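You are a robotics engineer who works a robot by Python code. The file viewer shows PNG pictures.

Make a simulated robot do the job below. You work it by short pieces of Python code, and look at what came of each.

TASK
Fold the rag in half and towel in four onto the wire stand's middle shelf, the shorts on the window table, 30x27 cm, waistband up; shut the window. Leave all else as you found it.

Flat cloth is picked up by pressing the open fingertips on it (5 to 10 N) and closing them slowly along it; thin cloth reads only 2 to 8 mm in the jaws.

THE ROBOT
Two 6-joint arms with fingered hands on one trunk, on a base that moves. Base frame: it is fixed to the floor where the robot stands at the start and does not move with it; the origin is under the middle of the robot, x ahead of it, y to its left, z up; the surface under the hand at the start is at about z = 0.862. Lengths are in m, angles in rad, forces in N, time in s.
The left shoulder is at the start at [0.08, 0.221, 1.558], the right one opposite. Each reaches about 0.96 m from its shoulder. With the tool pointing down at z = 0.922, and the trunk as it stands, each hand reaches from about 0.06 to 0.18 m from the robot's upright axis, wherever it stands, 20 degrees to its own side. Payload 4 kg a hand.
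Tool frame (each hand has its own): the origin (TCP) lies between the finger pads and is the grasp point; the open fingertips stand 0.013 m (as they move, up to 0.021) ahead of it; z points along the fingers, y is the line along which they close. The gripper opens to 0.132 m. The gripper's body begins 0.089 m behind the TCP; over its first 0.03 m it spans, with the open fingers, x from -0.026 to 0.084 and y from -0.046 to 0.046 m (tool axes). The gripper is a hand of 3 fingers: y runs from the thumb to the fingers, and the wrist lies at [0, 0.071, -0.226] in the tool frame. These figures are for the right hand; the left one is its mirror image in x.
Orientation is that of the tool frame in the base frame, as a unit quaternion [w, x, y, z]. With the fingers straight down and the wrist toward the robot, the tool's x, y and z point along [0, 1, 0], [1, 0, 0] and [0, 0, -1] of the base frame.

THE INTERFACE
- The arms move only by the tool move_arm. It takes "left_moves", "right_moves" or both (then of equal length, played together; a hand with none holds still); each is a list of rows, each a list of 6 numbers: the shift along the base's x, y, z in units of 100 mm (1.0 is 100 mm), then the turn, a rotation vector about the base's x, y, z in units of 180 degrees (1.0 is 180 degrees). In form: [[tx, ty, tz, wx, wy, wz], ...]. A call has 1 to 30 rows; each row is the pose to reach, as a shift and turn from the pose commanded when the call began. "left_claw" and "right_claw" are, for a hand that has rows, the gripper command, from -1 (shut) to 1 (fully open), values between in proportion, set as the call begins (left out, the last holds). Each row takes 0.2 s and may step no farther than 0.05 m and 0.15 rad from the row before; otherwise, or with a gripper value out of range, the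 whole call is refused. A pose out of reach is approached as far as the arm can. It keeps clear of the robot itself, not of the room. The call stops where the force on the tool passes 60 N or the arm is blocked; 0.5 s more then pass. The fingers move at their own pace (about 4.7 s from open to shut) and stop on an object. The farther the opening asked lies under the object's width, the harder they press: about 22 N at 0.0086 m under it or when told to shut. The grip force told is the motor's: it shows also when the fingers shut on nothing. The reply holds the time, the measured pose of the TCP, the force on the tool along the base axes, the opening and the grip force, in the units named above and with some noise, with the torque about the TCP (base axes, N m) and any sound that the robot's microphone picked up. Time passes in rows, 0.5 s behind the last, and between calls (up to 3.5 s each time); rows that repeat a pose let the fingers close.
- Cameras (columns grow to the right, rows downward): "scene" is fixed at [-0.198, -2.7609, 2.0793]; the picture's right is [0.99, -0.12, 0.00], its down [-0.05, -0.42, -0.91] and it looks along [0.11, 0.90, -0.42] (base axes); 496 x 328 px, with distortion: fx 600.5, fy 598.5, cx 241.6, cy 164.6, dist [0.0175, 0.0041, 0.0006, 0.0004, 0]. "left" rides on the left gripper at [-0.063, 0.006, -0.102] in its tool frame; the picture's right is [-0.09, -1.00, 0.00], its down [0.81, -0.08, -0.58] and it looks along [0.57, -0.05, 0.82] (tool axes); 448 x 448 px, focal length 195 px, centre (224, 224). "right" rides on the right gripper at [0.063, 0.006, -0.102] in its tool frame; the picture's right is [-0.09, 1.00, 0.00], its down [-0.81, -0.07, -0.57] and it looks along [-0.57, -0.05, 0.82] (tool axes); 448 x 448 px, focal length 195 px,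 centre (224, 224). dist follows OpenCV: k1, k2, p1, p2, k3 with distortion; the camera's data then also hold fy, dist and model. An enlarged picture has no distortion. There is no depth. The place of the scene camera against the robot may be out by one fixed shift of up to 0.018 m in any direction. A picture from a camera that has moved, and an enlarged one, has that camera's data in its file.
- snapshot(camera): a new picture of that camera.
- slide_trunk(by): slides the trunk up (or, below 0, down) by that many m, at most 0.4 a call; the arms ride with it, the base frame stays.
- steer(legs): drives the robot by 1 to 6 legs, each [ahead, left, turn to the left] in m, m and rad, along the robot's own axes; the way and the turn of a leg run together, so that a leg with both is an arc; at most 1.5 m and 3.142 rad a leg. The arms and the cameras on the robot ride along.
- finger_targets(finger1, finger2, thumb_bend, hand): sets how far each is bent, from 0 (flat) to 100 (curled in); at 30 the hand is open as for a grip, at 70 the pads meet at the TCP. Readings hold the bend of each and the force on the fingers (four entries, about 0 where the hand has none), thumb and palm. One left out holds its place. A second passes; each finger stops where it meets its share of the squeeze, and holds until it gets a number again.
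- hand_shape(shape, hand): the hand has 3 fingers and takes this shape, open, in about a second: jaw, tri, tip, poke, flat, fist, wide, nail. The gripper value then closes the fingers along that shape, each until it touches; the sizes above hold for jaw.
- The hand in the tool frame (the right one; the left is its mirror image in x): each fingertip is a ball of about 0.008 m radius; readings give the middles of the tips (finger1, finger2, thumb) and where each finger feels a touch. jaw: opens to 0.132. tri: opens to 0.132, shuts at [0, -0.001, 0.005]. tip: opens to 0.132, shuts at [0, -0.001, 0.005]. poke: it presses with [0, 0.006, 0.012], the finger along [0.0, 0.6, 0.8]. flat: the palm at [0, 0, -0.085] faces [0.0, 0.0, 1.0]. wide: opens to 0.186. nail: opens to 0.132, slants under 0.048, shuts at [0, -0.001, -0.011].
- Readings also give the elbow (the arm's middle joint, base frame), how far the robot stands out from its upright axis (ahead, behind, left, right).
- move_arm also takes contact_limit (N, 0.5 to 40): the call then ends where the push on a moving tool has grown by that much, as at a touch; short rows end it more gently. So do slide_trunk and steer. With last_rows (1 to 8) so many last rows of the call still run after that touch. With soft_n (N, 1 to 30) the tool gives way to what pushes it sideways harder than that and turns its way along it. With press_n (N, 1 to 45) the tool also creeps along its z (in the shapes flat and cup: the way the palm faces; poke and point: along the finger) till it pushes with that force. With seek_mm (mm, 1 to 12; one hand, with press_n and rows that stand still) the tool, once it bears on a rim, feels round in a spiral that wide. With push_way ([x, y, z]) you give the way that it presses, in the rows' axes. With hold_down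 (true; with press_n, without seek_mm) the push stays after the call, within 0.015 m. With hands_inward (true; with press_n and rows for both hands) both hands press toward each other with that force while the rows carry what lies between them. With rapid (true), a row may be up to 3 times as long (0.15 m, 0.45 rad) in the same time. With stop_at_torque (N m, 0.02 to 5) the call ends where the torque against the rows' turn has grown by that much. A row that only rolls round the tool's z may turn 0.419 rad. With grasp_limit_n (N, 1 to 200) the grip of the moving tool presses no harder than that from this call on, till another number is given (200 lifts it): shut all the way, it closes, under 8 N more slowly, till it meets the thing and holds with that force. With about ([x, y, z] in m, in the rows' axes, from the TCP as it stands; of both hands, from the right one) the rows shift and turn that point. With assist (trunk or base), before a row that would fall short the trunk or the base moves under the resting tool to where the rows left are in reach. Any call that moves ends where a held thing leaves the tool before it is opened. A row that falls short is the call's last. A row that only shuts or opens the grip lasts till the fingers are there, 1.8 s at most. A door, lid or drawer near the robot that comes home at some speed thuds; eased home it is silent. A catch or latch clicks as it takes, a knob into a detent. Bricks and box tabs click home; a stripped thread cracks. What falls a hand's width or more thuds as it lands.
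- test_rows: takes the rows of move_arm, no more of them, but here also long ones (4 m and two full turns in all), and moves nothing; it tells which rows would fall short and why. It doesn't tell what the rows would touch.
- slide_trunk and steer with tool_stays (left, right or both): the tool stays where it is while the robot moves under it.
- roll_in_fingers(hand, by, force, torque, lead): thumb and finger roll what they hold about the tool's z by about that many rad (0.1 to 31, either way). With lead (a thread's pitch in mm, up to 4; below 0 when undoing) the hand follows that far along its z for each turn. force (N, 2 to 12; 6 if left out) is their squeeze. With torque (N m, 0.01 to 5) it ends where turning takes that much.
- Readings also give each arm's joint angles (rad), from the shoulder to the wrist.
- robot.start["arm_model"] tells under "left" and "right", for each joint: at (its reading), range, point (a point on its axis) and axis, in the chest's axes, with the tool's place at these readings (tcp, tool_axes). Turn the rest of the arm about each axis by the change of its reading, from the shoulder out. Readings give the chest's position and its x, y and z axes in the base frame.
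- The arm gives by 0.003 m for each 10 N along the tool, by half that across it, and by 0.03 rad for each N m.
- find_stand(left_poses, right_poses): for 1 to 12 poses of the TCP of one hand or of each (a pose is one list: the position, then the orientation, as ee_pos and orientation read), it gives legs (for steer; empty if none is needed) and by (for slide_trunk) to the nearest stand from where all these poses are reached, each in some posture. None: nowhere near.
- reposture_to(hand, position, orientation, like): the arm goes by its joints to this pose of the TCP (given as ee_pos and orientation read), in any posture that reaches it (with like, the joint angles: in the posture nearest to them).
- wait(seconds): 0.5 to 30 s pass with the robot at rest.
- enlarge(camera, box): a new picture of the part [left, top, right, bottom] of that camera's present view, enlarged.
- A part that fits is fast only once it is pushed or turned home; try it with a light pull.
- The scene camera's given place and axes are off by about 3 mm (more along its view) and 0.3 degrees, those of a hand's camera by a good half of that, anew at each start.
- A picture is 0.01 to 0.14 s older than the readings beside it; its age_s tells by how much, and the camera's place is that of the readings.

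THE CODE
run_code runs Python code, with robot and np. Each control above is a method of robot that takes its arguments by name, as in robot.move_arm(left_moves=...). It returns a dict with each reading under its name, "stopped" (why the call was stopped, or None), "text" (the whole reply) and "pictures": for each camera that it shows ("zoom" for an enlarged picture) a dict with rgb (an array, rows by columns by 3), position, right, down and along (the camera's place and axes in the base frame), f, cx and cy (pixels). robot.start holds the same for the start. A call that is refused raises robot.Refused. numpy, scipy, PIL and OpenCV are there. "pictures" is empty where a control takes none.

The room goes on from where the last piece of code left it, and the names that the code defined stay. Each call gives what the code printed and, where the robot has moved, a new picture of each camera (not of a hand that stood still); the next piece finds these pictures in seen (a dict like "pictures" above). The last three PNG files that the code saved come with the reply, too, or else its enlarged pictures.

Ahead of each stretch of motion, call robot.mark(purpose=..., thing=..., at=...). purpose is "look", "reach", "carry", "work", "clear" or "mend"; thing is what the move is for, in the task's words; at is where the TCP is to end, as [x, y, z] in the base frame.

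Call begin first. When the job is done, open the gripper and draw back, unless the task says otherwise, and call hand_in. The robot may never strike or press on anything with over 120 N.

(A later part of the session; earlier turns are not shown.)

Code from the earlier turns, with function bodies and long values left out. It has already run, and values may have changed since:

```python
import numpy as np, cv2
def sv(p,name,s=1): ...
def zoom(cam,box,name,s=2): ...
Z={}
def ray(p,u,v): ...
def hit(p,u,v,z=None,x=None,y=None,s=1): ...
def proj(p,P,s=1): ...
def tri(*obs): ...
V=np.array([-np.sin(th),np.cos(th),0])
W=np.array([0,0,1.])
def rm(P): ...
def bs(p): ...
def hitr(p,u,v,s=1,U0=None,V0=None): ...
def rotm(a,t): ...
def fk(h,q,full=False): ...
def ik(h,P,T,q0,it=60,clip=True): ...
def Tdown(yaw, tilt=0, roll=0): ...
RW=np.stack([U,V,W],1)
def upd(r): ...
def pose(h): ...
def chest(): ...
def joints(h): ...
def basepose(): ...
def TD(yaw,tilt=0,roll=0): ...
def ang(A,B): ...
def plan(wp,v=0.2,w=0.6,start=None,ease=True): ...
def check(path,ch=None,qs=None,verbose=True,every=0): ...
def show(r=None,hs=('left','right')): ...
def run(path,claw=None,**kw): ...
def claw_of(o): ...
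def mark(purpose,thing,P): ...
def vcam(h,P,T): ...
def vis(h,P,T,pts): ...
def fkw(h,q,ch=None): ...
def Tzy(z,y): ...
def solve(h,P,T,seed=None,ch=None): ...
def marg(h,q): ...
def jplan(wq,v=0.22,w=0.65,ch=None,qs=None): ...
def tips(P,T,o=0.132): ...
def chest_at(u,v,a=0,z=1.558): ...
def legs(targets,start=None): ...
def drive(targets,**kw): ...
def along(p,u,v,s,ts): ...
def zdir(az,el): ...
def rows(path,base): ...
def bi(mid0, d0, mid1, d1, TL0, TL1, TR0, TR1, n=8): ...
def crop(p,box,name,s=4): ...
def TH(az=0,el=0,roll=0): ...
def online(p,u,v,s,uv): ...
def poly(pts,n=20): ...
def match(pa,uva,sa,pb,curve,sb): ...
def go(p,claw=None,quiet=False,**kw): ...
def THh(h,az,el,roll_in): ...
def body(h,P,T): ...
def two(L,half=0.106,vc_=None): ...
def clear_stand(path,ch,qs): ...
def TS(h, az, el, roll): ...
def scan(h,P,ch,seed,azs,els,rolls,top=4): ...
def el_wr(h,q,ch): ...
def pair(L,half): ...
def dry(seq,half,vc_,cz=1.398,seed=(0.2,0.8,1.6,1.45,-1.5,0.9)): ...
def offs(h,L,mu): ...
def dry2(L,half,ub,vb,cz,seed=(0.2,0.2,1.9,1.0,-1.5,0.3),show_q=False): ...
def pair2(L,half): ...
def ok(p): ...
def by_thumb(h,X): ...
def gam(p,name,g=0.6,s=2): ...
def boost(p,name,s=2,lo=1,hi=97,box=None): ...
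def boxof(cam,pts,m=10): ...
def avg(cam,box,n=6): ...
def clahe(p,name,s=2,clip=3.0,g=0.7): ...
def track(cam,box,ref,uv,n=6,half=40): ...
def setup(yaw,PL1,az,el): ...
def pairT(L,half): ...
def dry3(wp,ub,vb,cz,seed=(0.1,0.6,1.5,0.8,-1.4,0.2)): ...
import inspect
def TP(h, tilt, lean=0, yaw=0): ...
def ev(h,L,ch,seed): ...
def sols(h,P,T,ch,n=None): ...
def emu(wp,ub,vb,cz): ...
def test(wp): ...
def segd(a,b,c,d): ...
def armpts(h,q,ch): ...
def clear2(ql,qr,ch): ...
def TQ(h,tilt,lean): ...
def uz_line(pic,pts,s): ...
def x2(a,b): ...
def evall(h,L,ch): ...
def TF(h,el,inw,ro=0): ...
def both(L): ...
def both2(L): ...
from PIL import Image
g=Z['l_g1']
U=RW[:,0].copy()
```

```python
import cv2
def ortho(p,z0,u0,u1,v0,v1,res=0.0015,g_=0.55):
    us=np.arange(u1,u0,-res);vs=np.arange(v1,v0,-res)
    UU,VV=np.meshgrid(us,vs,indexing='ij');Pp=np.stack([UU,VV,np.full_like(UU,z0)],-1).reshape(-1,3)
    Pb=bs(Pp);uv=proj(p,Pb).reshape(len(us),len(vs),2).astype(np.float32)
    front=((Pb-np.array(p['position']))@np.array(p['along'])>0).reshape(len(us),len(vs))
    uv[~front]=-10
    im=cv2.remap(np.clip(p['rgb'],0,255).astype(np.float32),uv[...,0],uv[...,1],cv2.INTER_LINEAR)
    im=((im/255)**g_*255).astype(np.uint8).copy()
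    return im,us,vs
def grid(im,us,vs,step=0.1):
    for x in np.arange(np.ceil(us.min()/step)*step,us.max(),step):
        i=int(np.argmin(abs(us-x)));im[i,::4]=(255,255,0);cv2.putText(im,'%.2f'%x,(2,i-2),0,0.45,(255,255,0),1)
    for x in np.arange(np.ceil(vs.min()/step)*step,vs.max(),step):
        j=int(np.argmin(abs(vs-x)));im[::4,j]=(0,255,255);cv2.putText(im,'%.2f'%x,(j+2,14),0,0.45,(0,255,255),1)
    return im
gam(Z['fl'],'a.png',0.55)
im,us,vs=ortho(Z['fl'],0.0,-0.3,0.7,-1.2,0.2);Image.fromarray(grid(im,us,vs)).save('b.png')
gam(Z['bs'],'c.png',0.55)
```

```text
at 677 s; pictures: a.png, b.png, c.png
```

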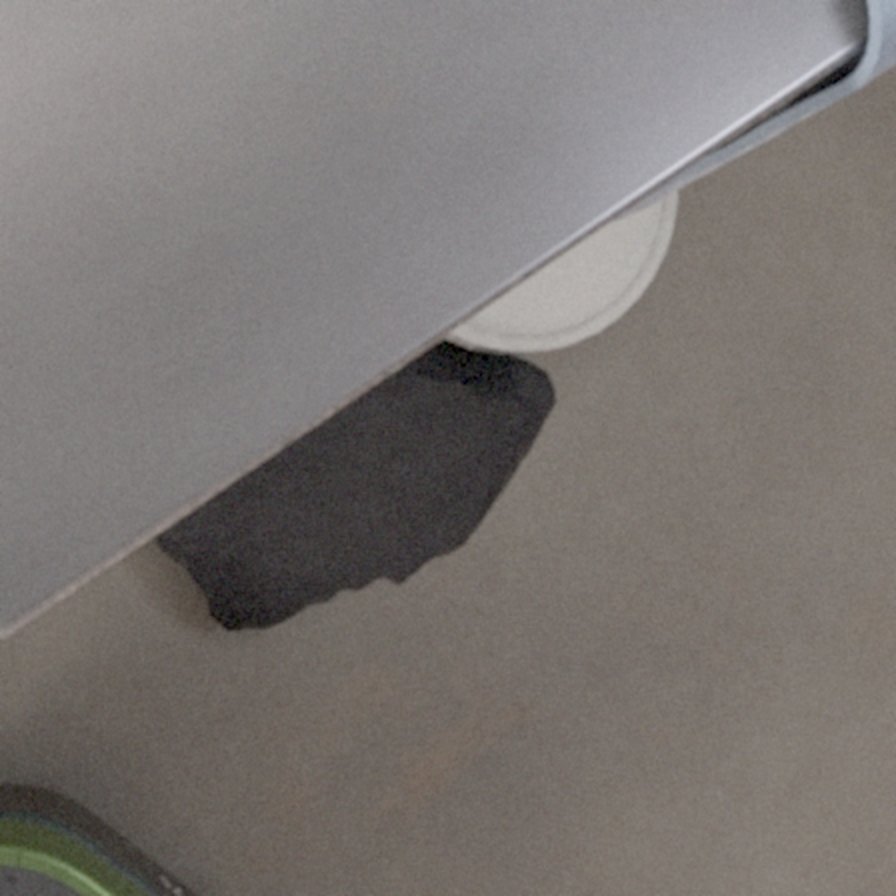

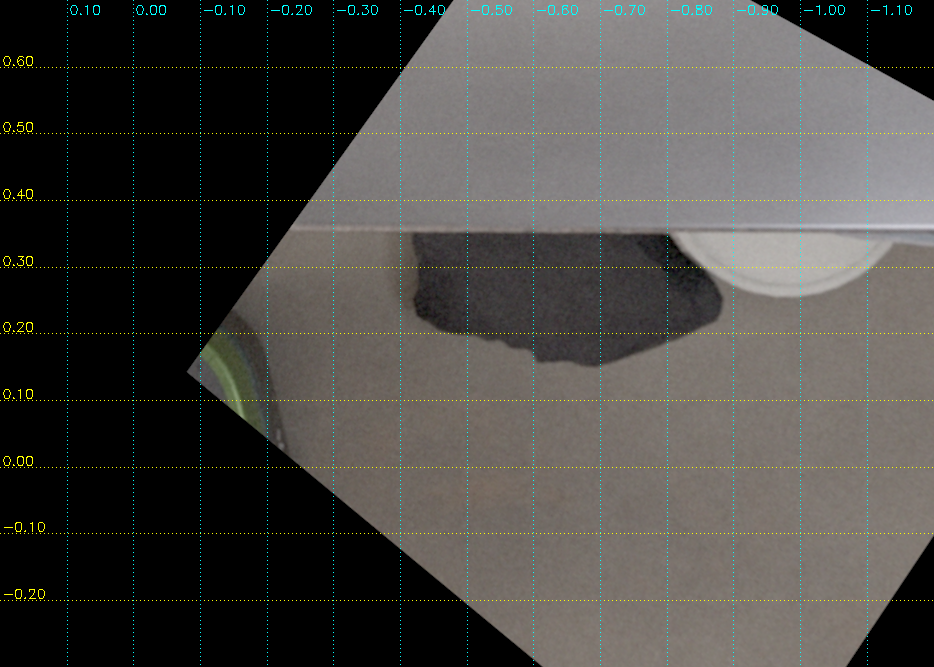

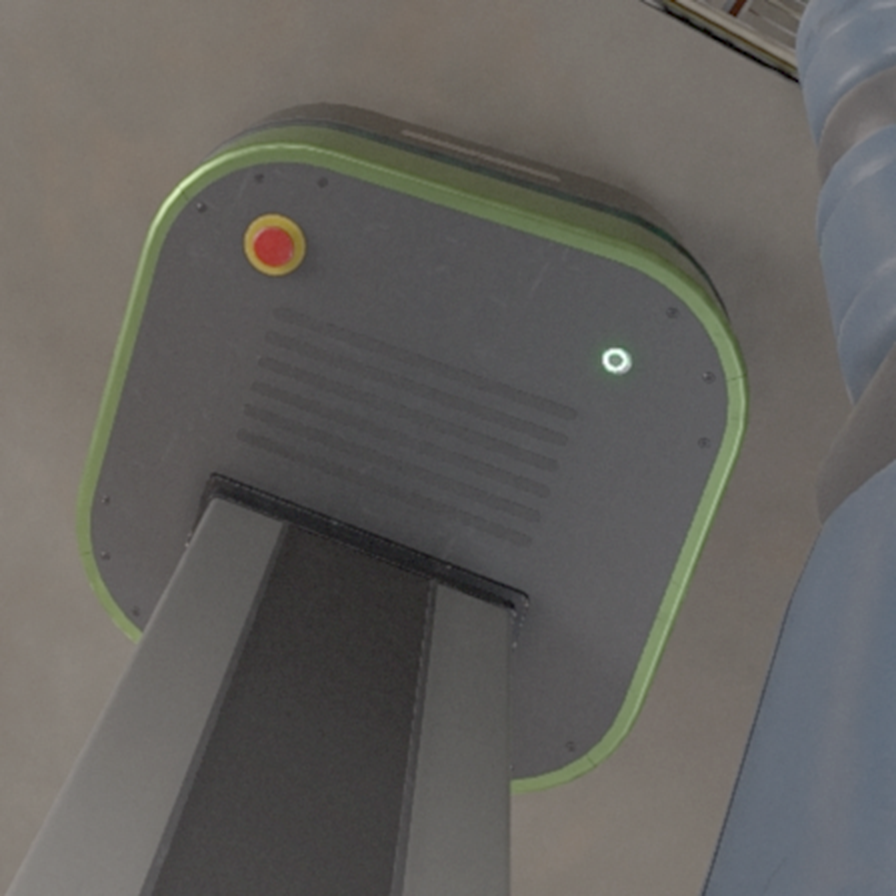

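```python
pb=Z['bs']
edge=[(300,133),(450,165),(600,228),(690,275),(735,335),(747,400),(725,500),(680,610),(640,715),(595,772),(540,793),(135,640),(95,595),(77,520),(90,430),(120,320),(145,230),(185,175),(240,143)]
for zz in (0.25,0.3,0.35):
    E=np.array([hit(pb,u,v,z=zz,s=2) for u,v in edge]);print(zz,E[:,0].min().round(3),E[:,0].max().round(3),E[:,1].min().round(3),E[:,1].max().round(3))
E=np.array([hit(pb,u,v,z=0.3,s=2) for u,v in edge]);print(E[:,:2].round(3).tolist())
print([hit(pb,u,v,z=0.03,s=2).round(3) for u,v in [(330,102),(480,140),(640,200)]])
```

```text
0.25 -0.231 0.253 -0.241 0.243
0.3 -0.196 0.263 -0.227 0.232
0.35 -0.162 0.272 -0.213 0.221
[[0.252, 0.135], [0.263, 0.023], [0.251, -0.089], [0.238, -0.155], [0.207, -0.195], [0.165, -0.217], [0.09, -0.227], [-0.001, -0.225], [-0.091, -0.225], [-0.148, -0.21], [-0.182, -0.179], [-0.196, 0.15], [-0.172, 0.192], [-0.115, 0.224], [-0.035, 0.232], [0.063, 0.232], [0.141, 0.231], [0.194, 0.211], [0.231, 0.176]]
[array([0.235, 0.146, 0.03 ]), array([0.242, 0.002, 0.03 ]), array([ 0.231, -0.148,  0.03 ])]
at 677 s; pictures: none, as the robot has not moved
```

```python
Lf=[((0.66,-0.755,1.10),TF('left',-48,14)),((0.61,-0.73,1.13),TF('left',-44,12))]
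Rr=[((0.68,-0.885,1.11),TS('right',25,-34,135)),((0.63,-0.90,1.17),TS('right',4,-28,90))]
p=plan({'left':Lf,'right':Rr},v=0.15,w=0.65)
print(ok(p))
mark('clear','shorts',[0.63,-0.90,1.17])
r=go(p,claw={'right':1.0})
pr=avg('right',[90,110,360,380],5);Z['r_m1']=pr;gam(pr,'a.png',0.8)
pl=robot.snapshot(camera='left')['pictures']['left'];Z['l_m1']=pl;gam(pl,'b.png',0.6)
z1=avg('scene',[315,205,400,270],5); gam(z1,'c.png',0.6); Z['s_m1']=z1
```

```text
True
left 16 rows worst 0.0002 margin 0.27 jump 0.05 q [-0.459  0.583  1.808 -0.385 -0.918 -2.736] elbow [ 0.169 -0.566  1.008] wrist [ 0.402 -0.683  1.233]
right 16 rows worst 0.0002 margin 0.45 jump 0.11 q [ 0.165  0.646  1.86   0.903 -1.561  1.376] elbow [ 0.206 -0.945  1.024] wrist [ 0.436 -0.984  1.276]
t 681.2 stopped None base [-0.127 -0.677 -0.007] chest z 1.3005
left [ 0.61  -0.729  1.13 ] z [ 0.704 -0.213 -0.678] y [-0.694  0.    -0.72 ] F [-0.101 -0.848 -1.1  ] open 0.0801 grip 0.0 ff [0.0, 0.0, 0.0, 0.0, 0.1, 0.1] q [-0.461  0.574  1.827 -0.38  -0.922 -2.74 ]
right [ 0.63 -0.9   1.17] z [ 0.879  0.065 -0.472] y [ 0.073 -0.997 -0.002] F [2.765 0.059 0.1  ] open 0.1314 grip 0.0 ff [0.0, 0.1, 0.0, 0.1, 0.0, 0.0] q [ 0.168  0.642  1.874  0.908 -1.569  1.386]
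at 681 s; pictures: scene, right, left, a.png, b.png, c.png
```

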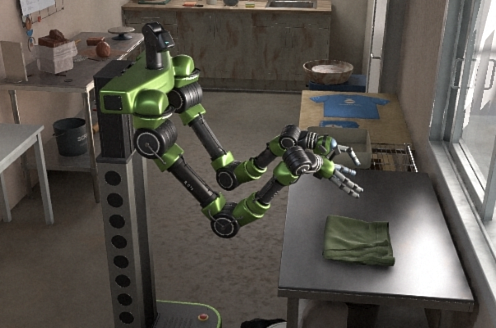

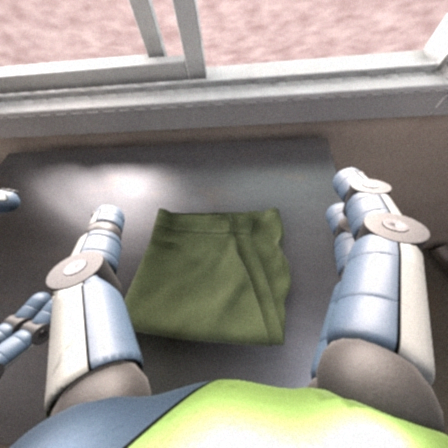

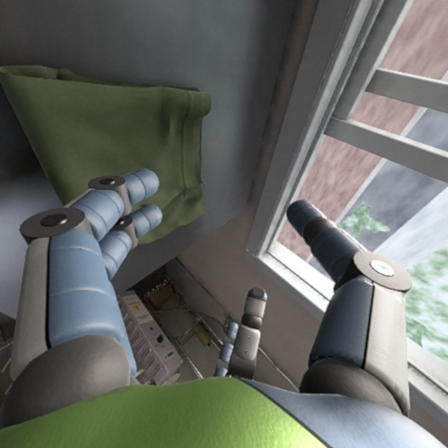

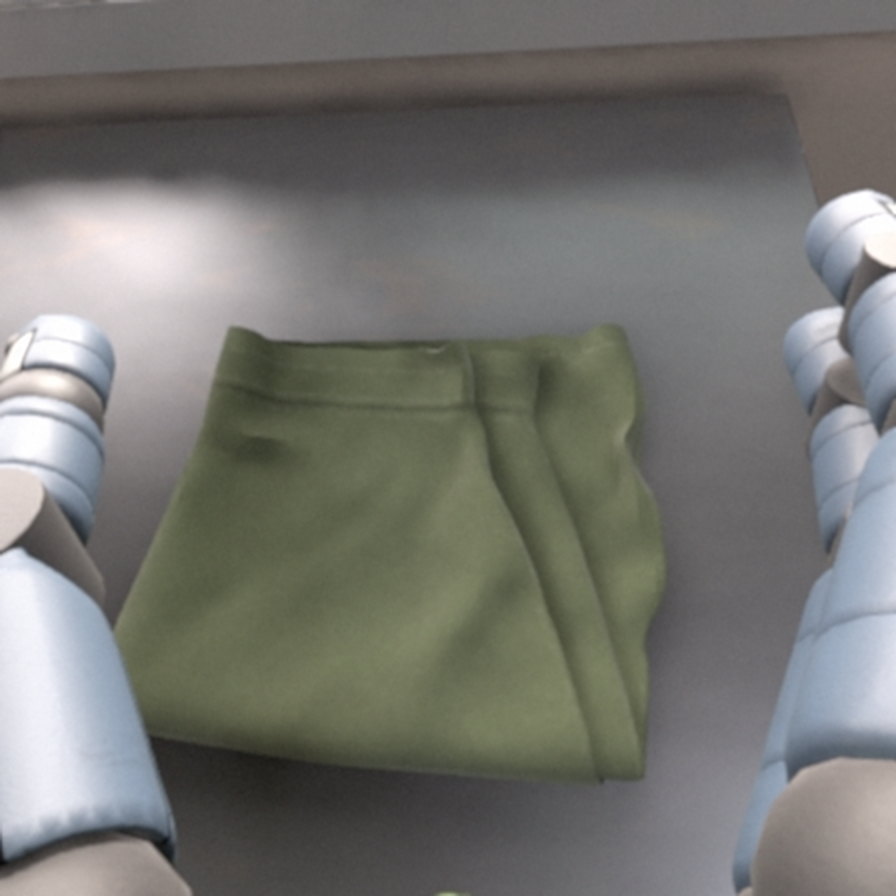

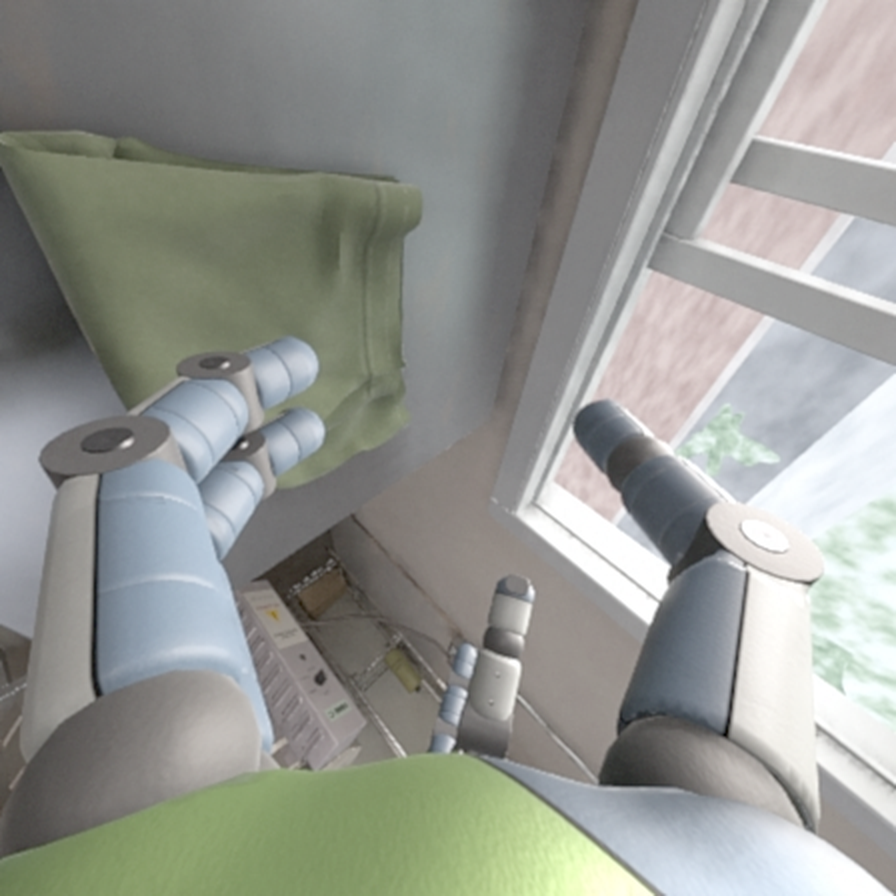

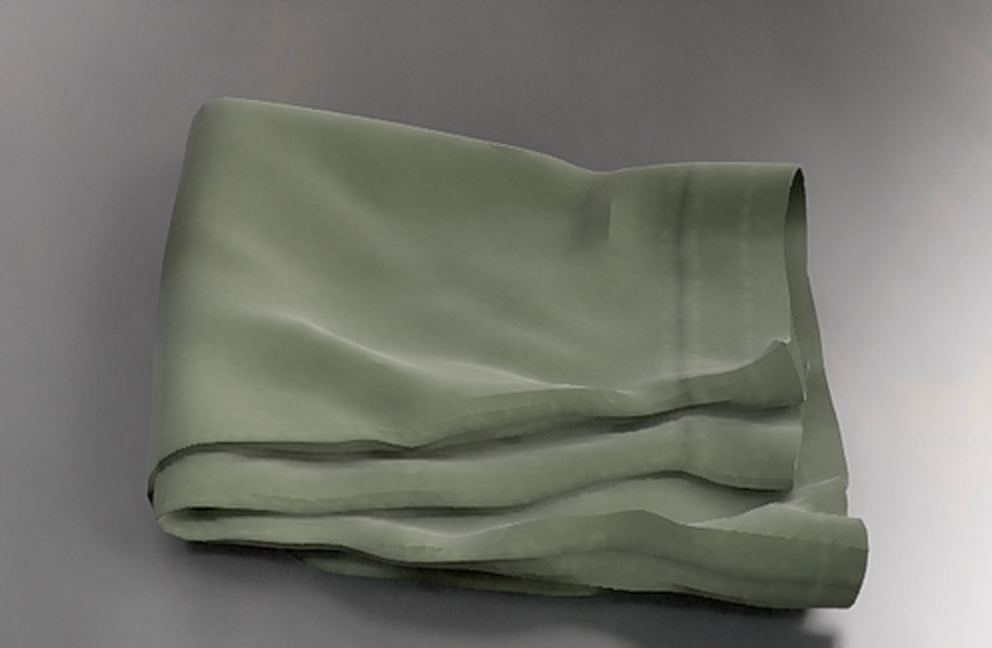

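```python
pr,pl,z=Z['r_m1'],Z['l_m1'],Z['s_m1']
print(rm(np.array(pr['position'])),rm(np.array(pl['position'])))
lz=avg('left',[0,30,130,160],5);gam(lz,'a.png',0.6);Z['l_m2']=lz
t=tri((pl,2,140,2),(z,205,103,2));print('corner L fold',rm(t[0]),t[1])
pts=[]
for (u,v,zz) in [(2,138,0.925),(45,131,0.912),(85,133,0.912),(125,138,0.912),(200,159,0.912),(300,168,0.912),(395,178,0.912),(420,190,0.935)]:
    pts.append(rm(hit(pl,u,v,z=zz,s=2)));print('L',pts[-1])
for (u,v,zz) in [(232,327,0.935),(622,326,0.935),(642,400,0.925),(666,570,0.92),(650,680,0.92),(644,778,0.925),(603,783,0.92),(400,772,0.925),(150,737,0.925),(113,630,0.935)]:
    pts.append(rm(hit(pr,u,v,z=zz,s=2)));print('R',pts[-1])
Pq=np.array(pts)[:,:2]
print('aligned',Pq.max(0)-Pq.min(0),cv2.minAreaRect((Pq*1000).astype(np.float32)))
for a_ in (-8,-4,0,4,8):
    Rm=rotm([0,0,1],np.radians(a_))[:2,:2];Q_=Pq@Rm;print(a_,Q_.max(0)-Q_.min(0))
```

```text
[ 0.57  -0.91   1.274] [ 0.543 -0.646  1.187]
corner L fold [ 0.556 -0.694  0.923] [0.0016, 0.0016]
L [ 0.558 -0.693  0.925]
L [ 0.574 -0.693  0.912]
L [ 0.588 -0.695  0.912]
L [ 0.603 -0.697  0.912]
L [ 0.633 -0.708  0.912]
L [ 0.692 -0.717  0.912]
L [ 0.769 -0.73   0.912]
L [ 0.774 -0.733  0.935]
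R [ 0.777 -0.741  0.935]
R [ 0.772 -0.982  0.935]
R [ 0.728 -0.991  0.925]
R [ 0.633 -0.994  0.92 ]
R [ 0.581 -0.98   0.92 ]
R [ 0.54  -0.972  0.925]
R [ 0.537 -0.954  0.92 ]
R [ 0.539 -0.861  0.925]
R [ 0.549 -0.736  0.925]
R [ 0.597 -0.71   0.935]
aligned [0.24  0.301] ((657.0466918945312, -844.6939697265625), (299.519775390625, 235.5423126220703), 88.7930908203125)
-8 [0.255 0.29 ]
-4 [0.241 0.296]
0 [0.24  0.301]
4 [0.254 0.309]
8 [0.267 0.319]
at 681 s; pictures: a.png
```

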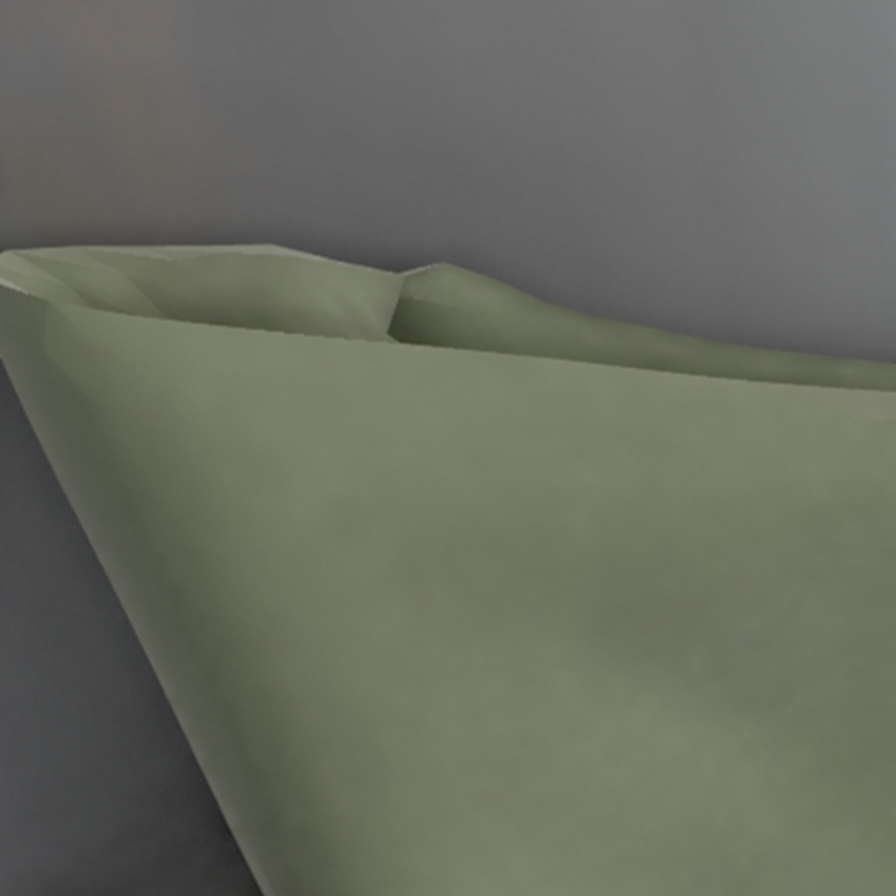

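```python
rz=avg('right',[230,195,320,355],8);gam(rz,'a.png',0.75);Z['r_m2']=rz
lz=avg('left',[110,70,230,250],8);gam(lz,'b.png',0.6);Z['l_m3']=lz
sz=avg('scene',[322,235,398,270],8);gam(sz,'c.png',0.55);Z['s_m2']=sz
```

```text
at 681 s; pictures: a.png, b.png, c.png
```

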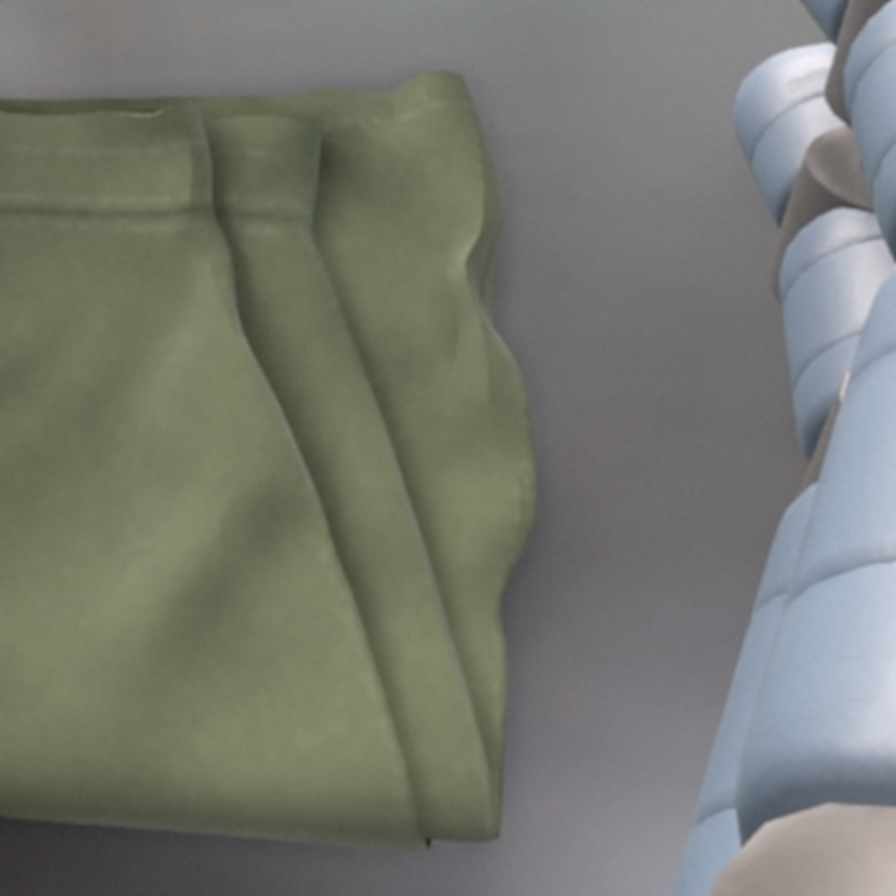

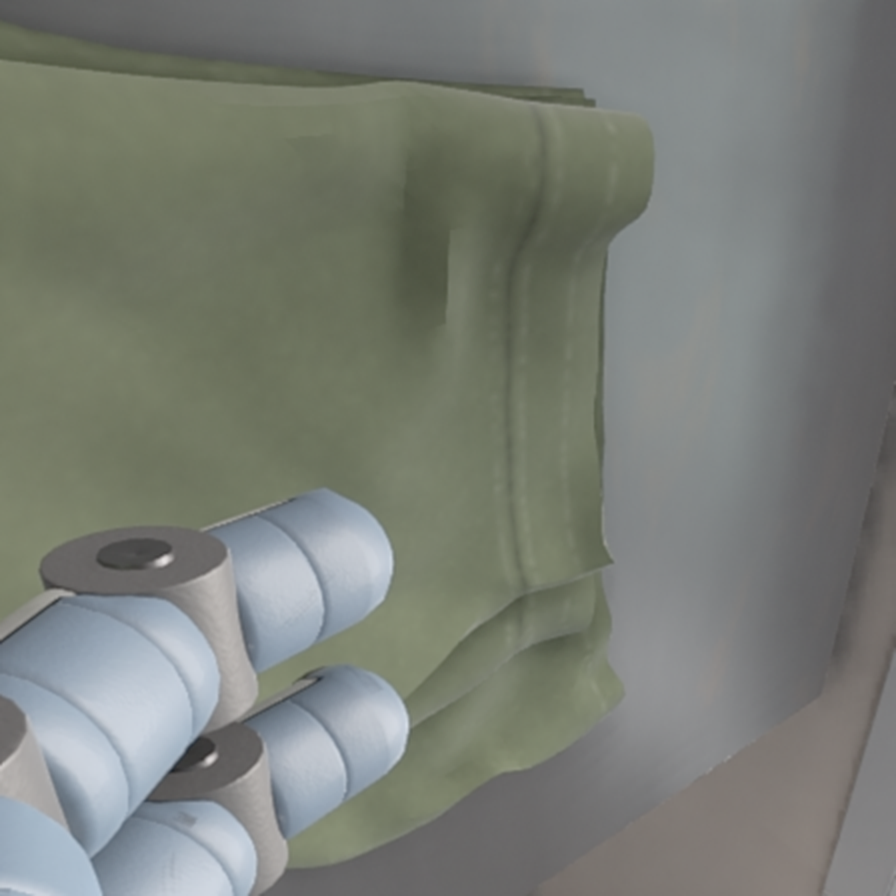

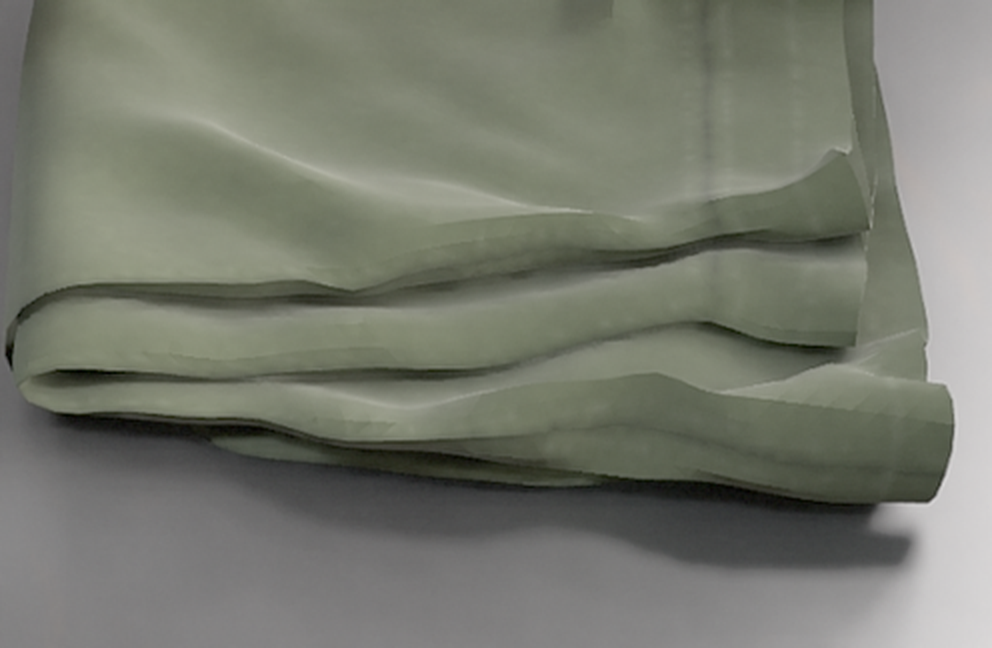

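```python
rz,lz,sz=Z['r_m2'],Z['l_m3'],Z['s_m2']
t=tri((rz,165,110,2),(sz,836,150,2),(lz,612,562,2));print('B top',rm(t[0]),t[1])
t=tri((rz,535,490,2),(sz,365,437,2));print('bump',rm(t[0]),t[1])
t=tri((rz,497,838,2),(sz,20,385,2));print('fold end 2',rm(t[0]),t[1])
t=tri((rz,466,262,2),(sz,655,373,2));print('raised',rm(t[0]),t[1])
t=tri((rz,462,76,2),(sz,952,415,2));print('hem',rm(t[0]),t[1])
for (u,v,zz) in [(500,205,0.925),(490,300,0.908),(527,400,0.925),(535,490,0.925),(503,600,0.92),(503,600,0.907),(507,680,0.92)]: print(rm(hit(rz,u,v,z=zz,s=2)))
for (u,v) in [(215,442),(300,462),(450,478),(570,487)]: print('sliver',rm(hit(sz,u,v,z=0.902,s=2)))
```

```text
B top [ 0.753 -0.878  0.945] [0.0005, 0.0008, 0.0006]
bump [ 0.628 -0.993  0.921] [0.0036, 0.0036]
fold end 2 [ 0.538 -0.973  0.916] [0.0016, 0.0016]
raised [ 0.699 -0.977  0.936] [0.0013, 0.0013]
hem [ 0.773 -0.983  0.932] [0.0002, 0.0002]
[ 0.725 -0.992  0.925]
[ 0.697 -0.989  0.908]
[ 0.658 -0.993  0.925]
[ 0.631 -0.992  0.925]
[ 0.6   -0.981  0.92 ]
[ 0.601 -0.983  0.907]
[ 0.578 -0.979  0.92 ]
sliver [ 0.588 -0.973  0.902]
sliver [ 0.609 -0.98   0.902]
sliver [ 0.648 -0.982  0.902]
sliver [ 0.679 -0.983  0.902]
at 681 s; pictures: none, as the robot has not moved
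```

```python
ch=chest()
for el,inw,ro in [(-84,10,-10),(-84,15,-10),(-84,15,-14),(-84,22,-12),(-84,8,-14),(-80,15,-12)]:
    T=TF('right',el,inw,ro);P=np.array([0.683,-1.0,0.92])
    q,e=solve('right',P,T,np.array([0.3,0.9,0.8,0.8,-1.1,2.7]),ch);print(el,inw,ro,round(e,4),q,(tips(P,T,0.07)-P).round(3).tolist())
for el,inw,ro in [(-82,5,0),(-82,10,8),(-82,5,-10)]:
    T=TF('left',el,inw,ro);P=np.array([0.585,-0.675,0.918])
    q,e=solve('left',P,T,joints('left'),ch);print(el,inw,ro,round(e,4),q,(tips(P,T,0.025)-P).round(3).tolist())
```

```text
-84 10 -10 0.0 [ 0.226  0.882  0.916  0.467 -1.086  2.718] [[-0.039, -0.018, -0.012], [-0.044, 0.005, -0.009], [0.042, 0.008, 0.002]]
-84 15 -10 0.0001 [ 0.254  0.901  0.863  0.568 -1.085  2.693] [[-0.039, -0.017, -0.014], [-0.044, 0.005, -0.008], [0.042, 0.008, 0.003]]
-84 15 -14 0.0 [ 0.26   0.911  0.841  0.62  -1.099  2.606] [[-0.038, -0.02, -0.015], [-0.044, 0.002, -0.009], [0.042, 0.011, 0.003]]
-84 22 -12 0.0 [ 0.294  0.943  0.751  0.74  -1.086  2.601] [[-0.038, -0.017, -0.016], [-0.044, 0.004, -0.008], [0.042, 0.01, 0.004]]
-84 8 -14 0.0 [ 0.222  0.884  0.916  0.478 -1.101  2.641] [[-0.038, -0.021, -0.012], [-0.044, 0.002, -0.009], [0.042, 0.011, 0.002]]
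-80 15 -12 0.0001 [ 0.263  0.847  0.946  0.624 -1.066  2.626] [[-0.037, -0.019, -0.017], [-0.043, 0.004, -0.012], [0.042, 0.01, 0.006]]
-82 5 0 0.0 [-0.35   0.594  1.442 -0.209 -1.22  -2.773] [[-0.02, -0.012, -0.007], [-0.019, 0.012, -0.009], [0.021, -0.0, -0.001]]
-82 10 8 0.0 [-0.3    0.568  1.474 -0.009 -1.17  -2.931] [[-0.021, -0.01, -0.006], [-0.017, 0.014, -0.01], [0.021, -0.004, -0.001]]
-82 5 -10 0.0 [-0.369  0.609  1.42  -0.33  -1.267 -2.585] [[-0.017, -0.016, -0.006], [-0.021, 0.008, -0.009], [0.021, 0.003, -0.001]]
at 681 s; pictures: none, as the robot has not moved
```

```python
TRp=TF('right',-88,6,-7);TLp=TF('left',-85,6,7)
for h,T,o in (('right',TRp,0.07),('left',TLp,0.025)): print(h,tips(np.zeros(3),T,o).round(3).tolist())
zr=0.9115-tips(np.zeros(3),TRp,0.07)[:,2].min();zl=0.9115-tips(np.zeros(3),TLp,0.025)[:,2].min();print(zr,zl)
Rr=[((0.665,-0.99,1.08),TS('right',15,-55,135)),((0.685,-1.028,0.97),TRp),((0.685,-1.028,zr+0.004),TRp)]
Lf=[((0.60,-0.675,1.05),TF('left',-68,9,3)),((0.595,-0.657,0.97),TLp),((0.595,-0.657,zl+0.004),TLp)]
p=plan({'left':Lf,'right':Rr},v=0.13,w=0.65)
print(ok(p));res=check(p)
print([round(float(tips(P,T,0.1)[:,2].min()),3) for P,T in p['right']])
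```

```text
right [[-0.041, -0.017, -0.008], [-0.044, 0.007, -0.006], [0.043, 0.006, -0.002]]
left [[-0.021, -0.01, -0.006], [-0.018, 0.014, -0.008], [0.021, -0.003, -0.002]]
0.9196997035207074 0.919600009118945
True
left 18 rows worst 0.0002 margin 0.05 jump 0.06 q [-0.287  0.632  1.404 -0.053 -1.236 -2.945] elbow [ 0.197 -0.532  1.021] wrist [ 0.506 -0.625  1.14 ]
right 18 rows worst 0.0000 margin 0.21 jump 0.11 q [ 0.234  0.967  0.789  0.357 -1.09   2.759] elbow [ 0.274 -0.979  1.119] wrist [ 0.607 -1.06   1.145]
[1.148, 1.132, 1.113, 1.095, 1.079, 1.063, 1.048, 1.036, 1.026, 1.017, 1.009, 1.001, 0.992, 0.981, 0.968, 0.95, 0.928, 0.915]
at 681 s; pictures: scene
```

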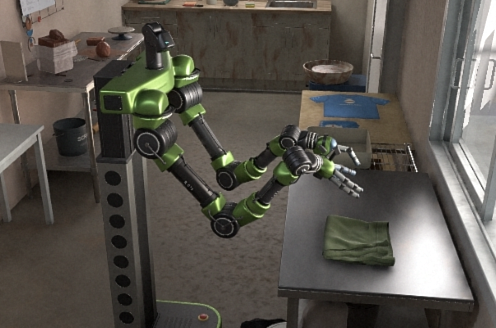

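```python
mark('work','shorts',[0.685,-0.985,zr])
r=go(p,claw={'right':claw_of(0.07),'left':claw_of(0.025)},quiet=True)
Rr=[((0.685,-1.015,zr),TRp),((0.685,-0.984,zr),TRp)]
Lf=[((0.595,-0.668,zl),TLp),((0.595,-0.692,zl),TLp)]
p=plan({'left':Lf,'right':Rr},v=0.035,w=0.5)
r=go(p,quiet=True,contact_limit=6)
z1=avg('scene',[315,205,400,275],5); gam(z1,'a.png',0.6); Z['s_n1']=z1
pr=robot.snapshot(camera='right')['pictures']['right'];Z['r_n1']=pr;gam(pr,'b.png',0.7)
pl=robot.snapshot(camera='left')['pictures']['left'];Z['l_n1']=pl;gam(pl,'c.png',0.6)
```

```text
t 685.3 stopped None base [-0.127 -0.677 -0.007] chest z 1.3005
left [ 0.594 -0.658  0.924] z [ 0.093 -0.102 -0.99 ] y [-0.987  0.119 -0.105] F [-0.004 -0.825 -0.7  ] open 0.0243 grip 0.0 ff [0.0, 0.1, 0.0, 0.0, 0.0, 0.0] q [-0.293  0.616  1.44  -0.065 -1.246 -2.939]
right [ 0.686 -1.028  0.924] z [ 0.033  0.101 -0.994] y [-0.992 -0.121 -0.045] F [-0.218  0.05  -0.6  ] open 0.0701 grip 0.1 ff [0.0, 0.1, 0.1, 0.0, 0.1, 0.0] q [ 0.234  0.946  0.841  0.349 -1.115  2.77 ]
t 687.8 stopped None base [-0.127 -0.677 -0.007] chest z 1.3005
left [ 0.595 -0.692  0.92 ] z [ 0.08  -0.102 -0.992] y [-0.988  0.127 -0.093] F [-0.242  0.147 -0.9  ] open 0.0244 grip 0.0 ff [0.0, 0.1, 0.0, 0.0, 0.1, 0.1] q [-0.346  0.651  1.368 -0.096 -1.223 -2.894]
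right [ 0.684 -0.984  0.919] z [ 0.032  0.109 -0.994] y [-0.992 -0.121 -0.045] F [-0.125 -0.751 -0.7  ] open 0.0701 grip 0.1 ff [0.1, 0.0, 0.0, 0.1, 0.0, 0.1] q [ 0.171  0.901  0.915  0.311 -1.124  2.847]
at 688 s; pictures: scene, right, left, a.png, b.png, c.png
```

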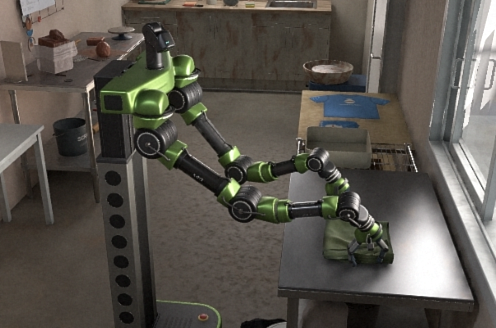

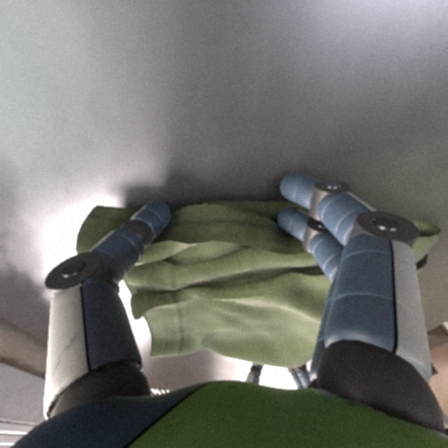

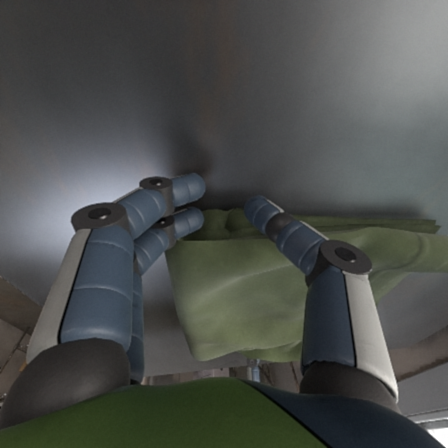

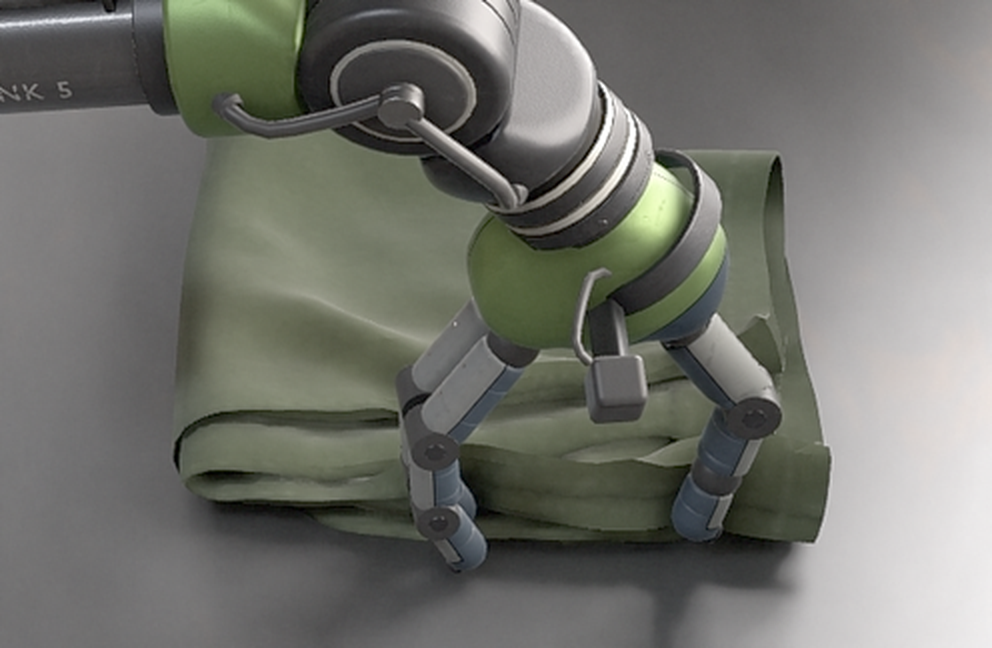

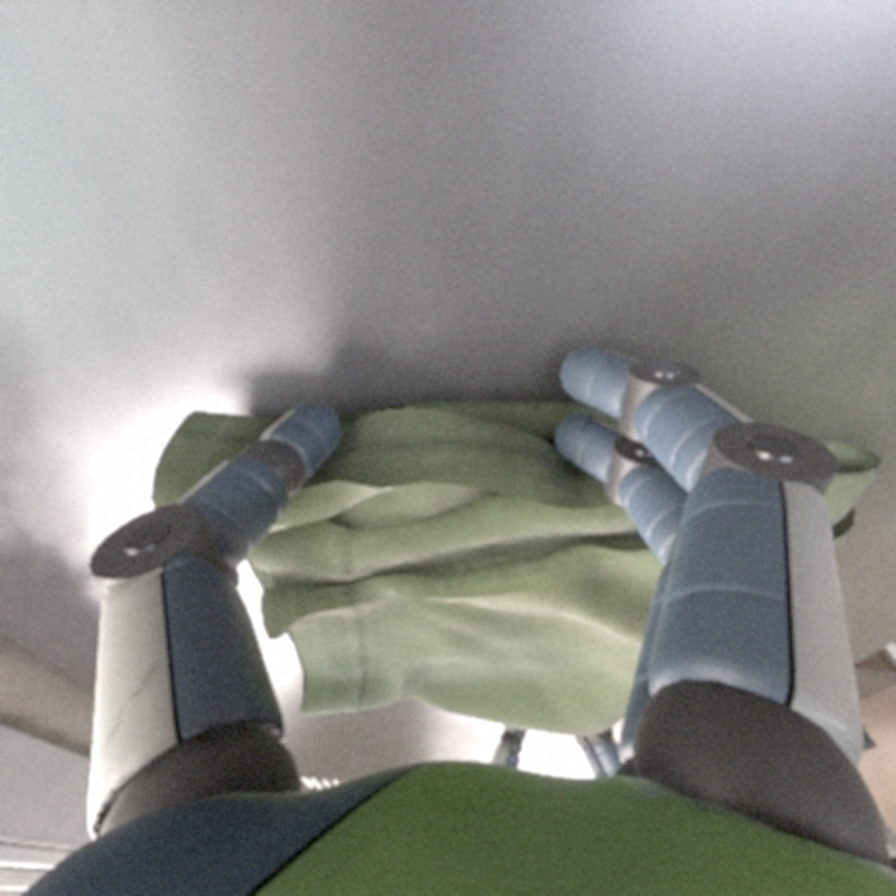

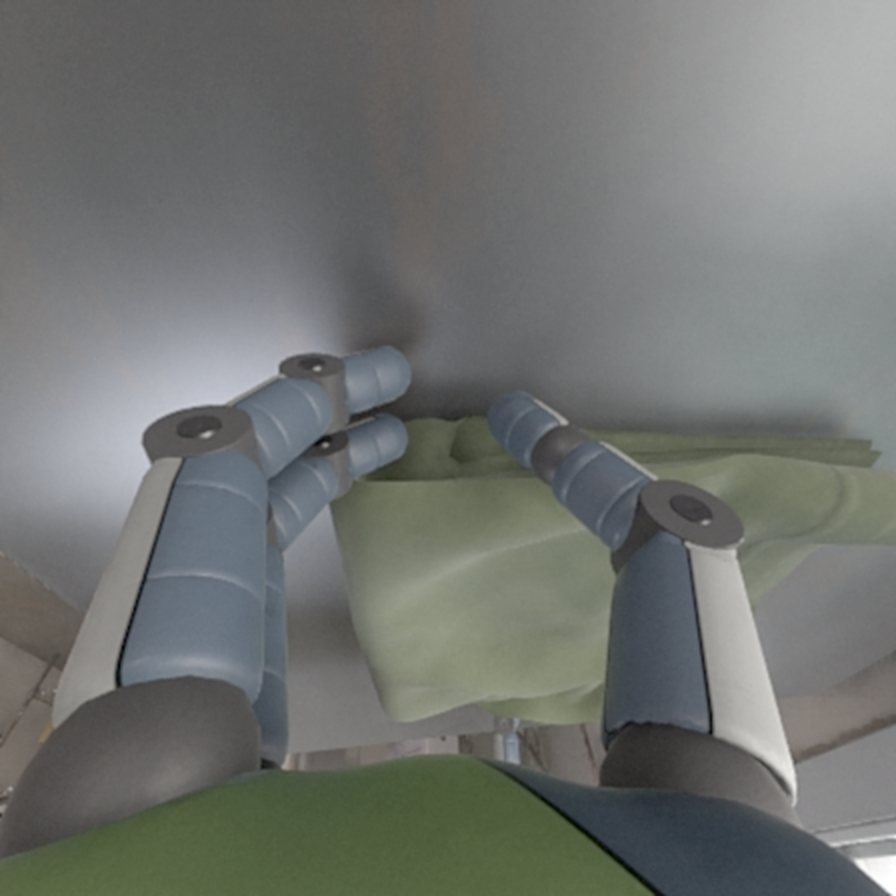

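```python
Rr=[((0.685,-1.012,zr+0.003),TRp),((0.68,-1.02,0.96),TRp),((0.672,-1.0,1.02),TF('right',-80,6,-12))]
Lf=[((0.595,-0.668,zl+0.003),TLp),((0.595,-0.66,0.96),TLp),((0.59,-0.67,1.02),TF('left',-78,8,2))]
p=plan({'left':Lf,'right':Rr},v=0.08,w=0.5)
mark('clear','shorts',[0.672,-1.0,1.02])
r=go(p,quiet=True)
z1=avg('scene',[315,205,400,275],5); gam(z1,'a.png',0.6); Z['s_n2']=z1
pr=avg('right',[100,60,360,320],4);Z['r_n2']=pr;gam(pr,'b.png',0.7)
pl=avg('left',[110,50,370,310],4);Z['l_n2']=pl;gam(pl,'c.png',0.6)
```

```text
t 690.2 stopped None base [-0.127 -0.677 -0.007] chest z 1.3005
left [ 0.59 -0.67  1.02] z [ 0.213 -0.144 -0.966] y [-0.975  0.032 -0.219] F [-0.099 -0.436 -1.3  ] open 0.0244 grip 0.0 ff [0.1, 0.0, 0.0, 0.0, 0.0, 0.0] q [-0.325  0.66   1.634 -0.134 -1.37  -2.845]
right [ 0.672 -1.     1.02 ] z [ 0.172  0.099 -0.98 ] y [-0.96  -0.207 -0.189] F [ 0.315 -0.026 -0.7  ] open 0.0701 grip 0.0 ff [0.0, 0.0, 0.0, 0.0, 0.0, 0.0] q [ 0.215  0.864  1.251  0.391 -1.306  2.786]
at 690 s; pictures: scene, right, left, a.png, b.png, c.png
```

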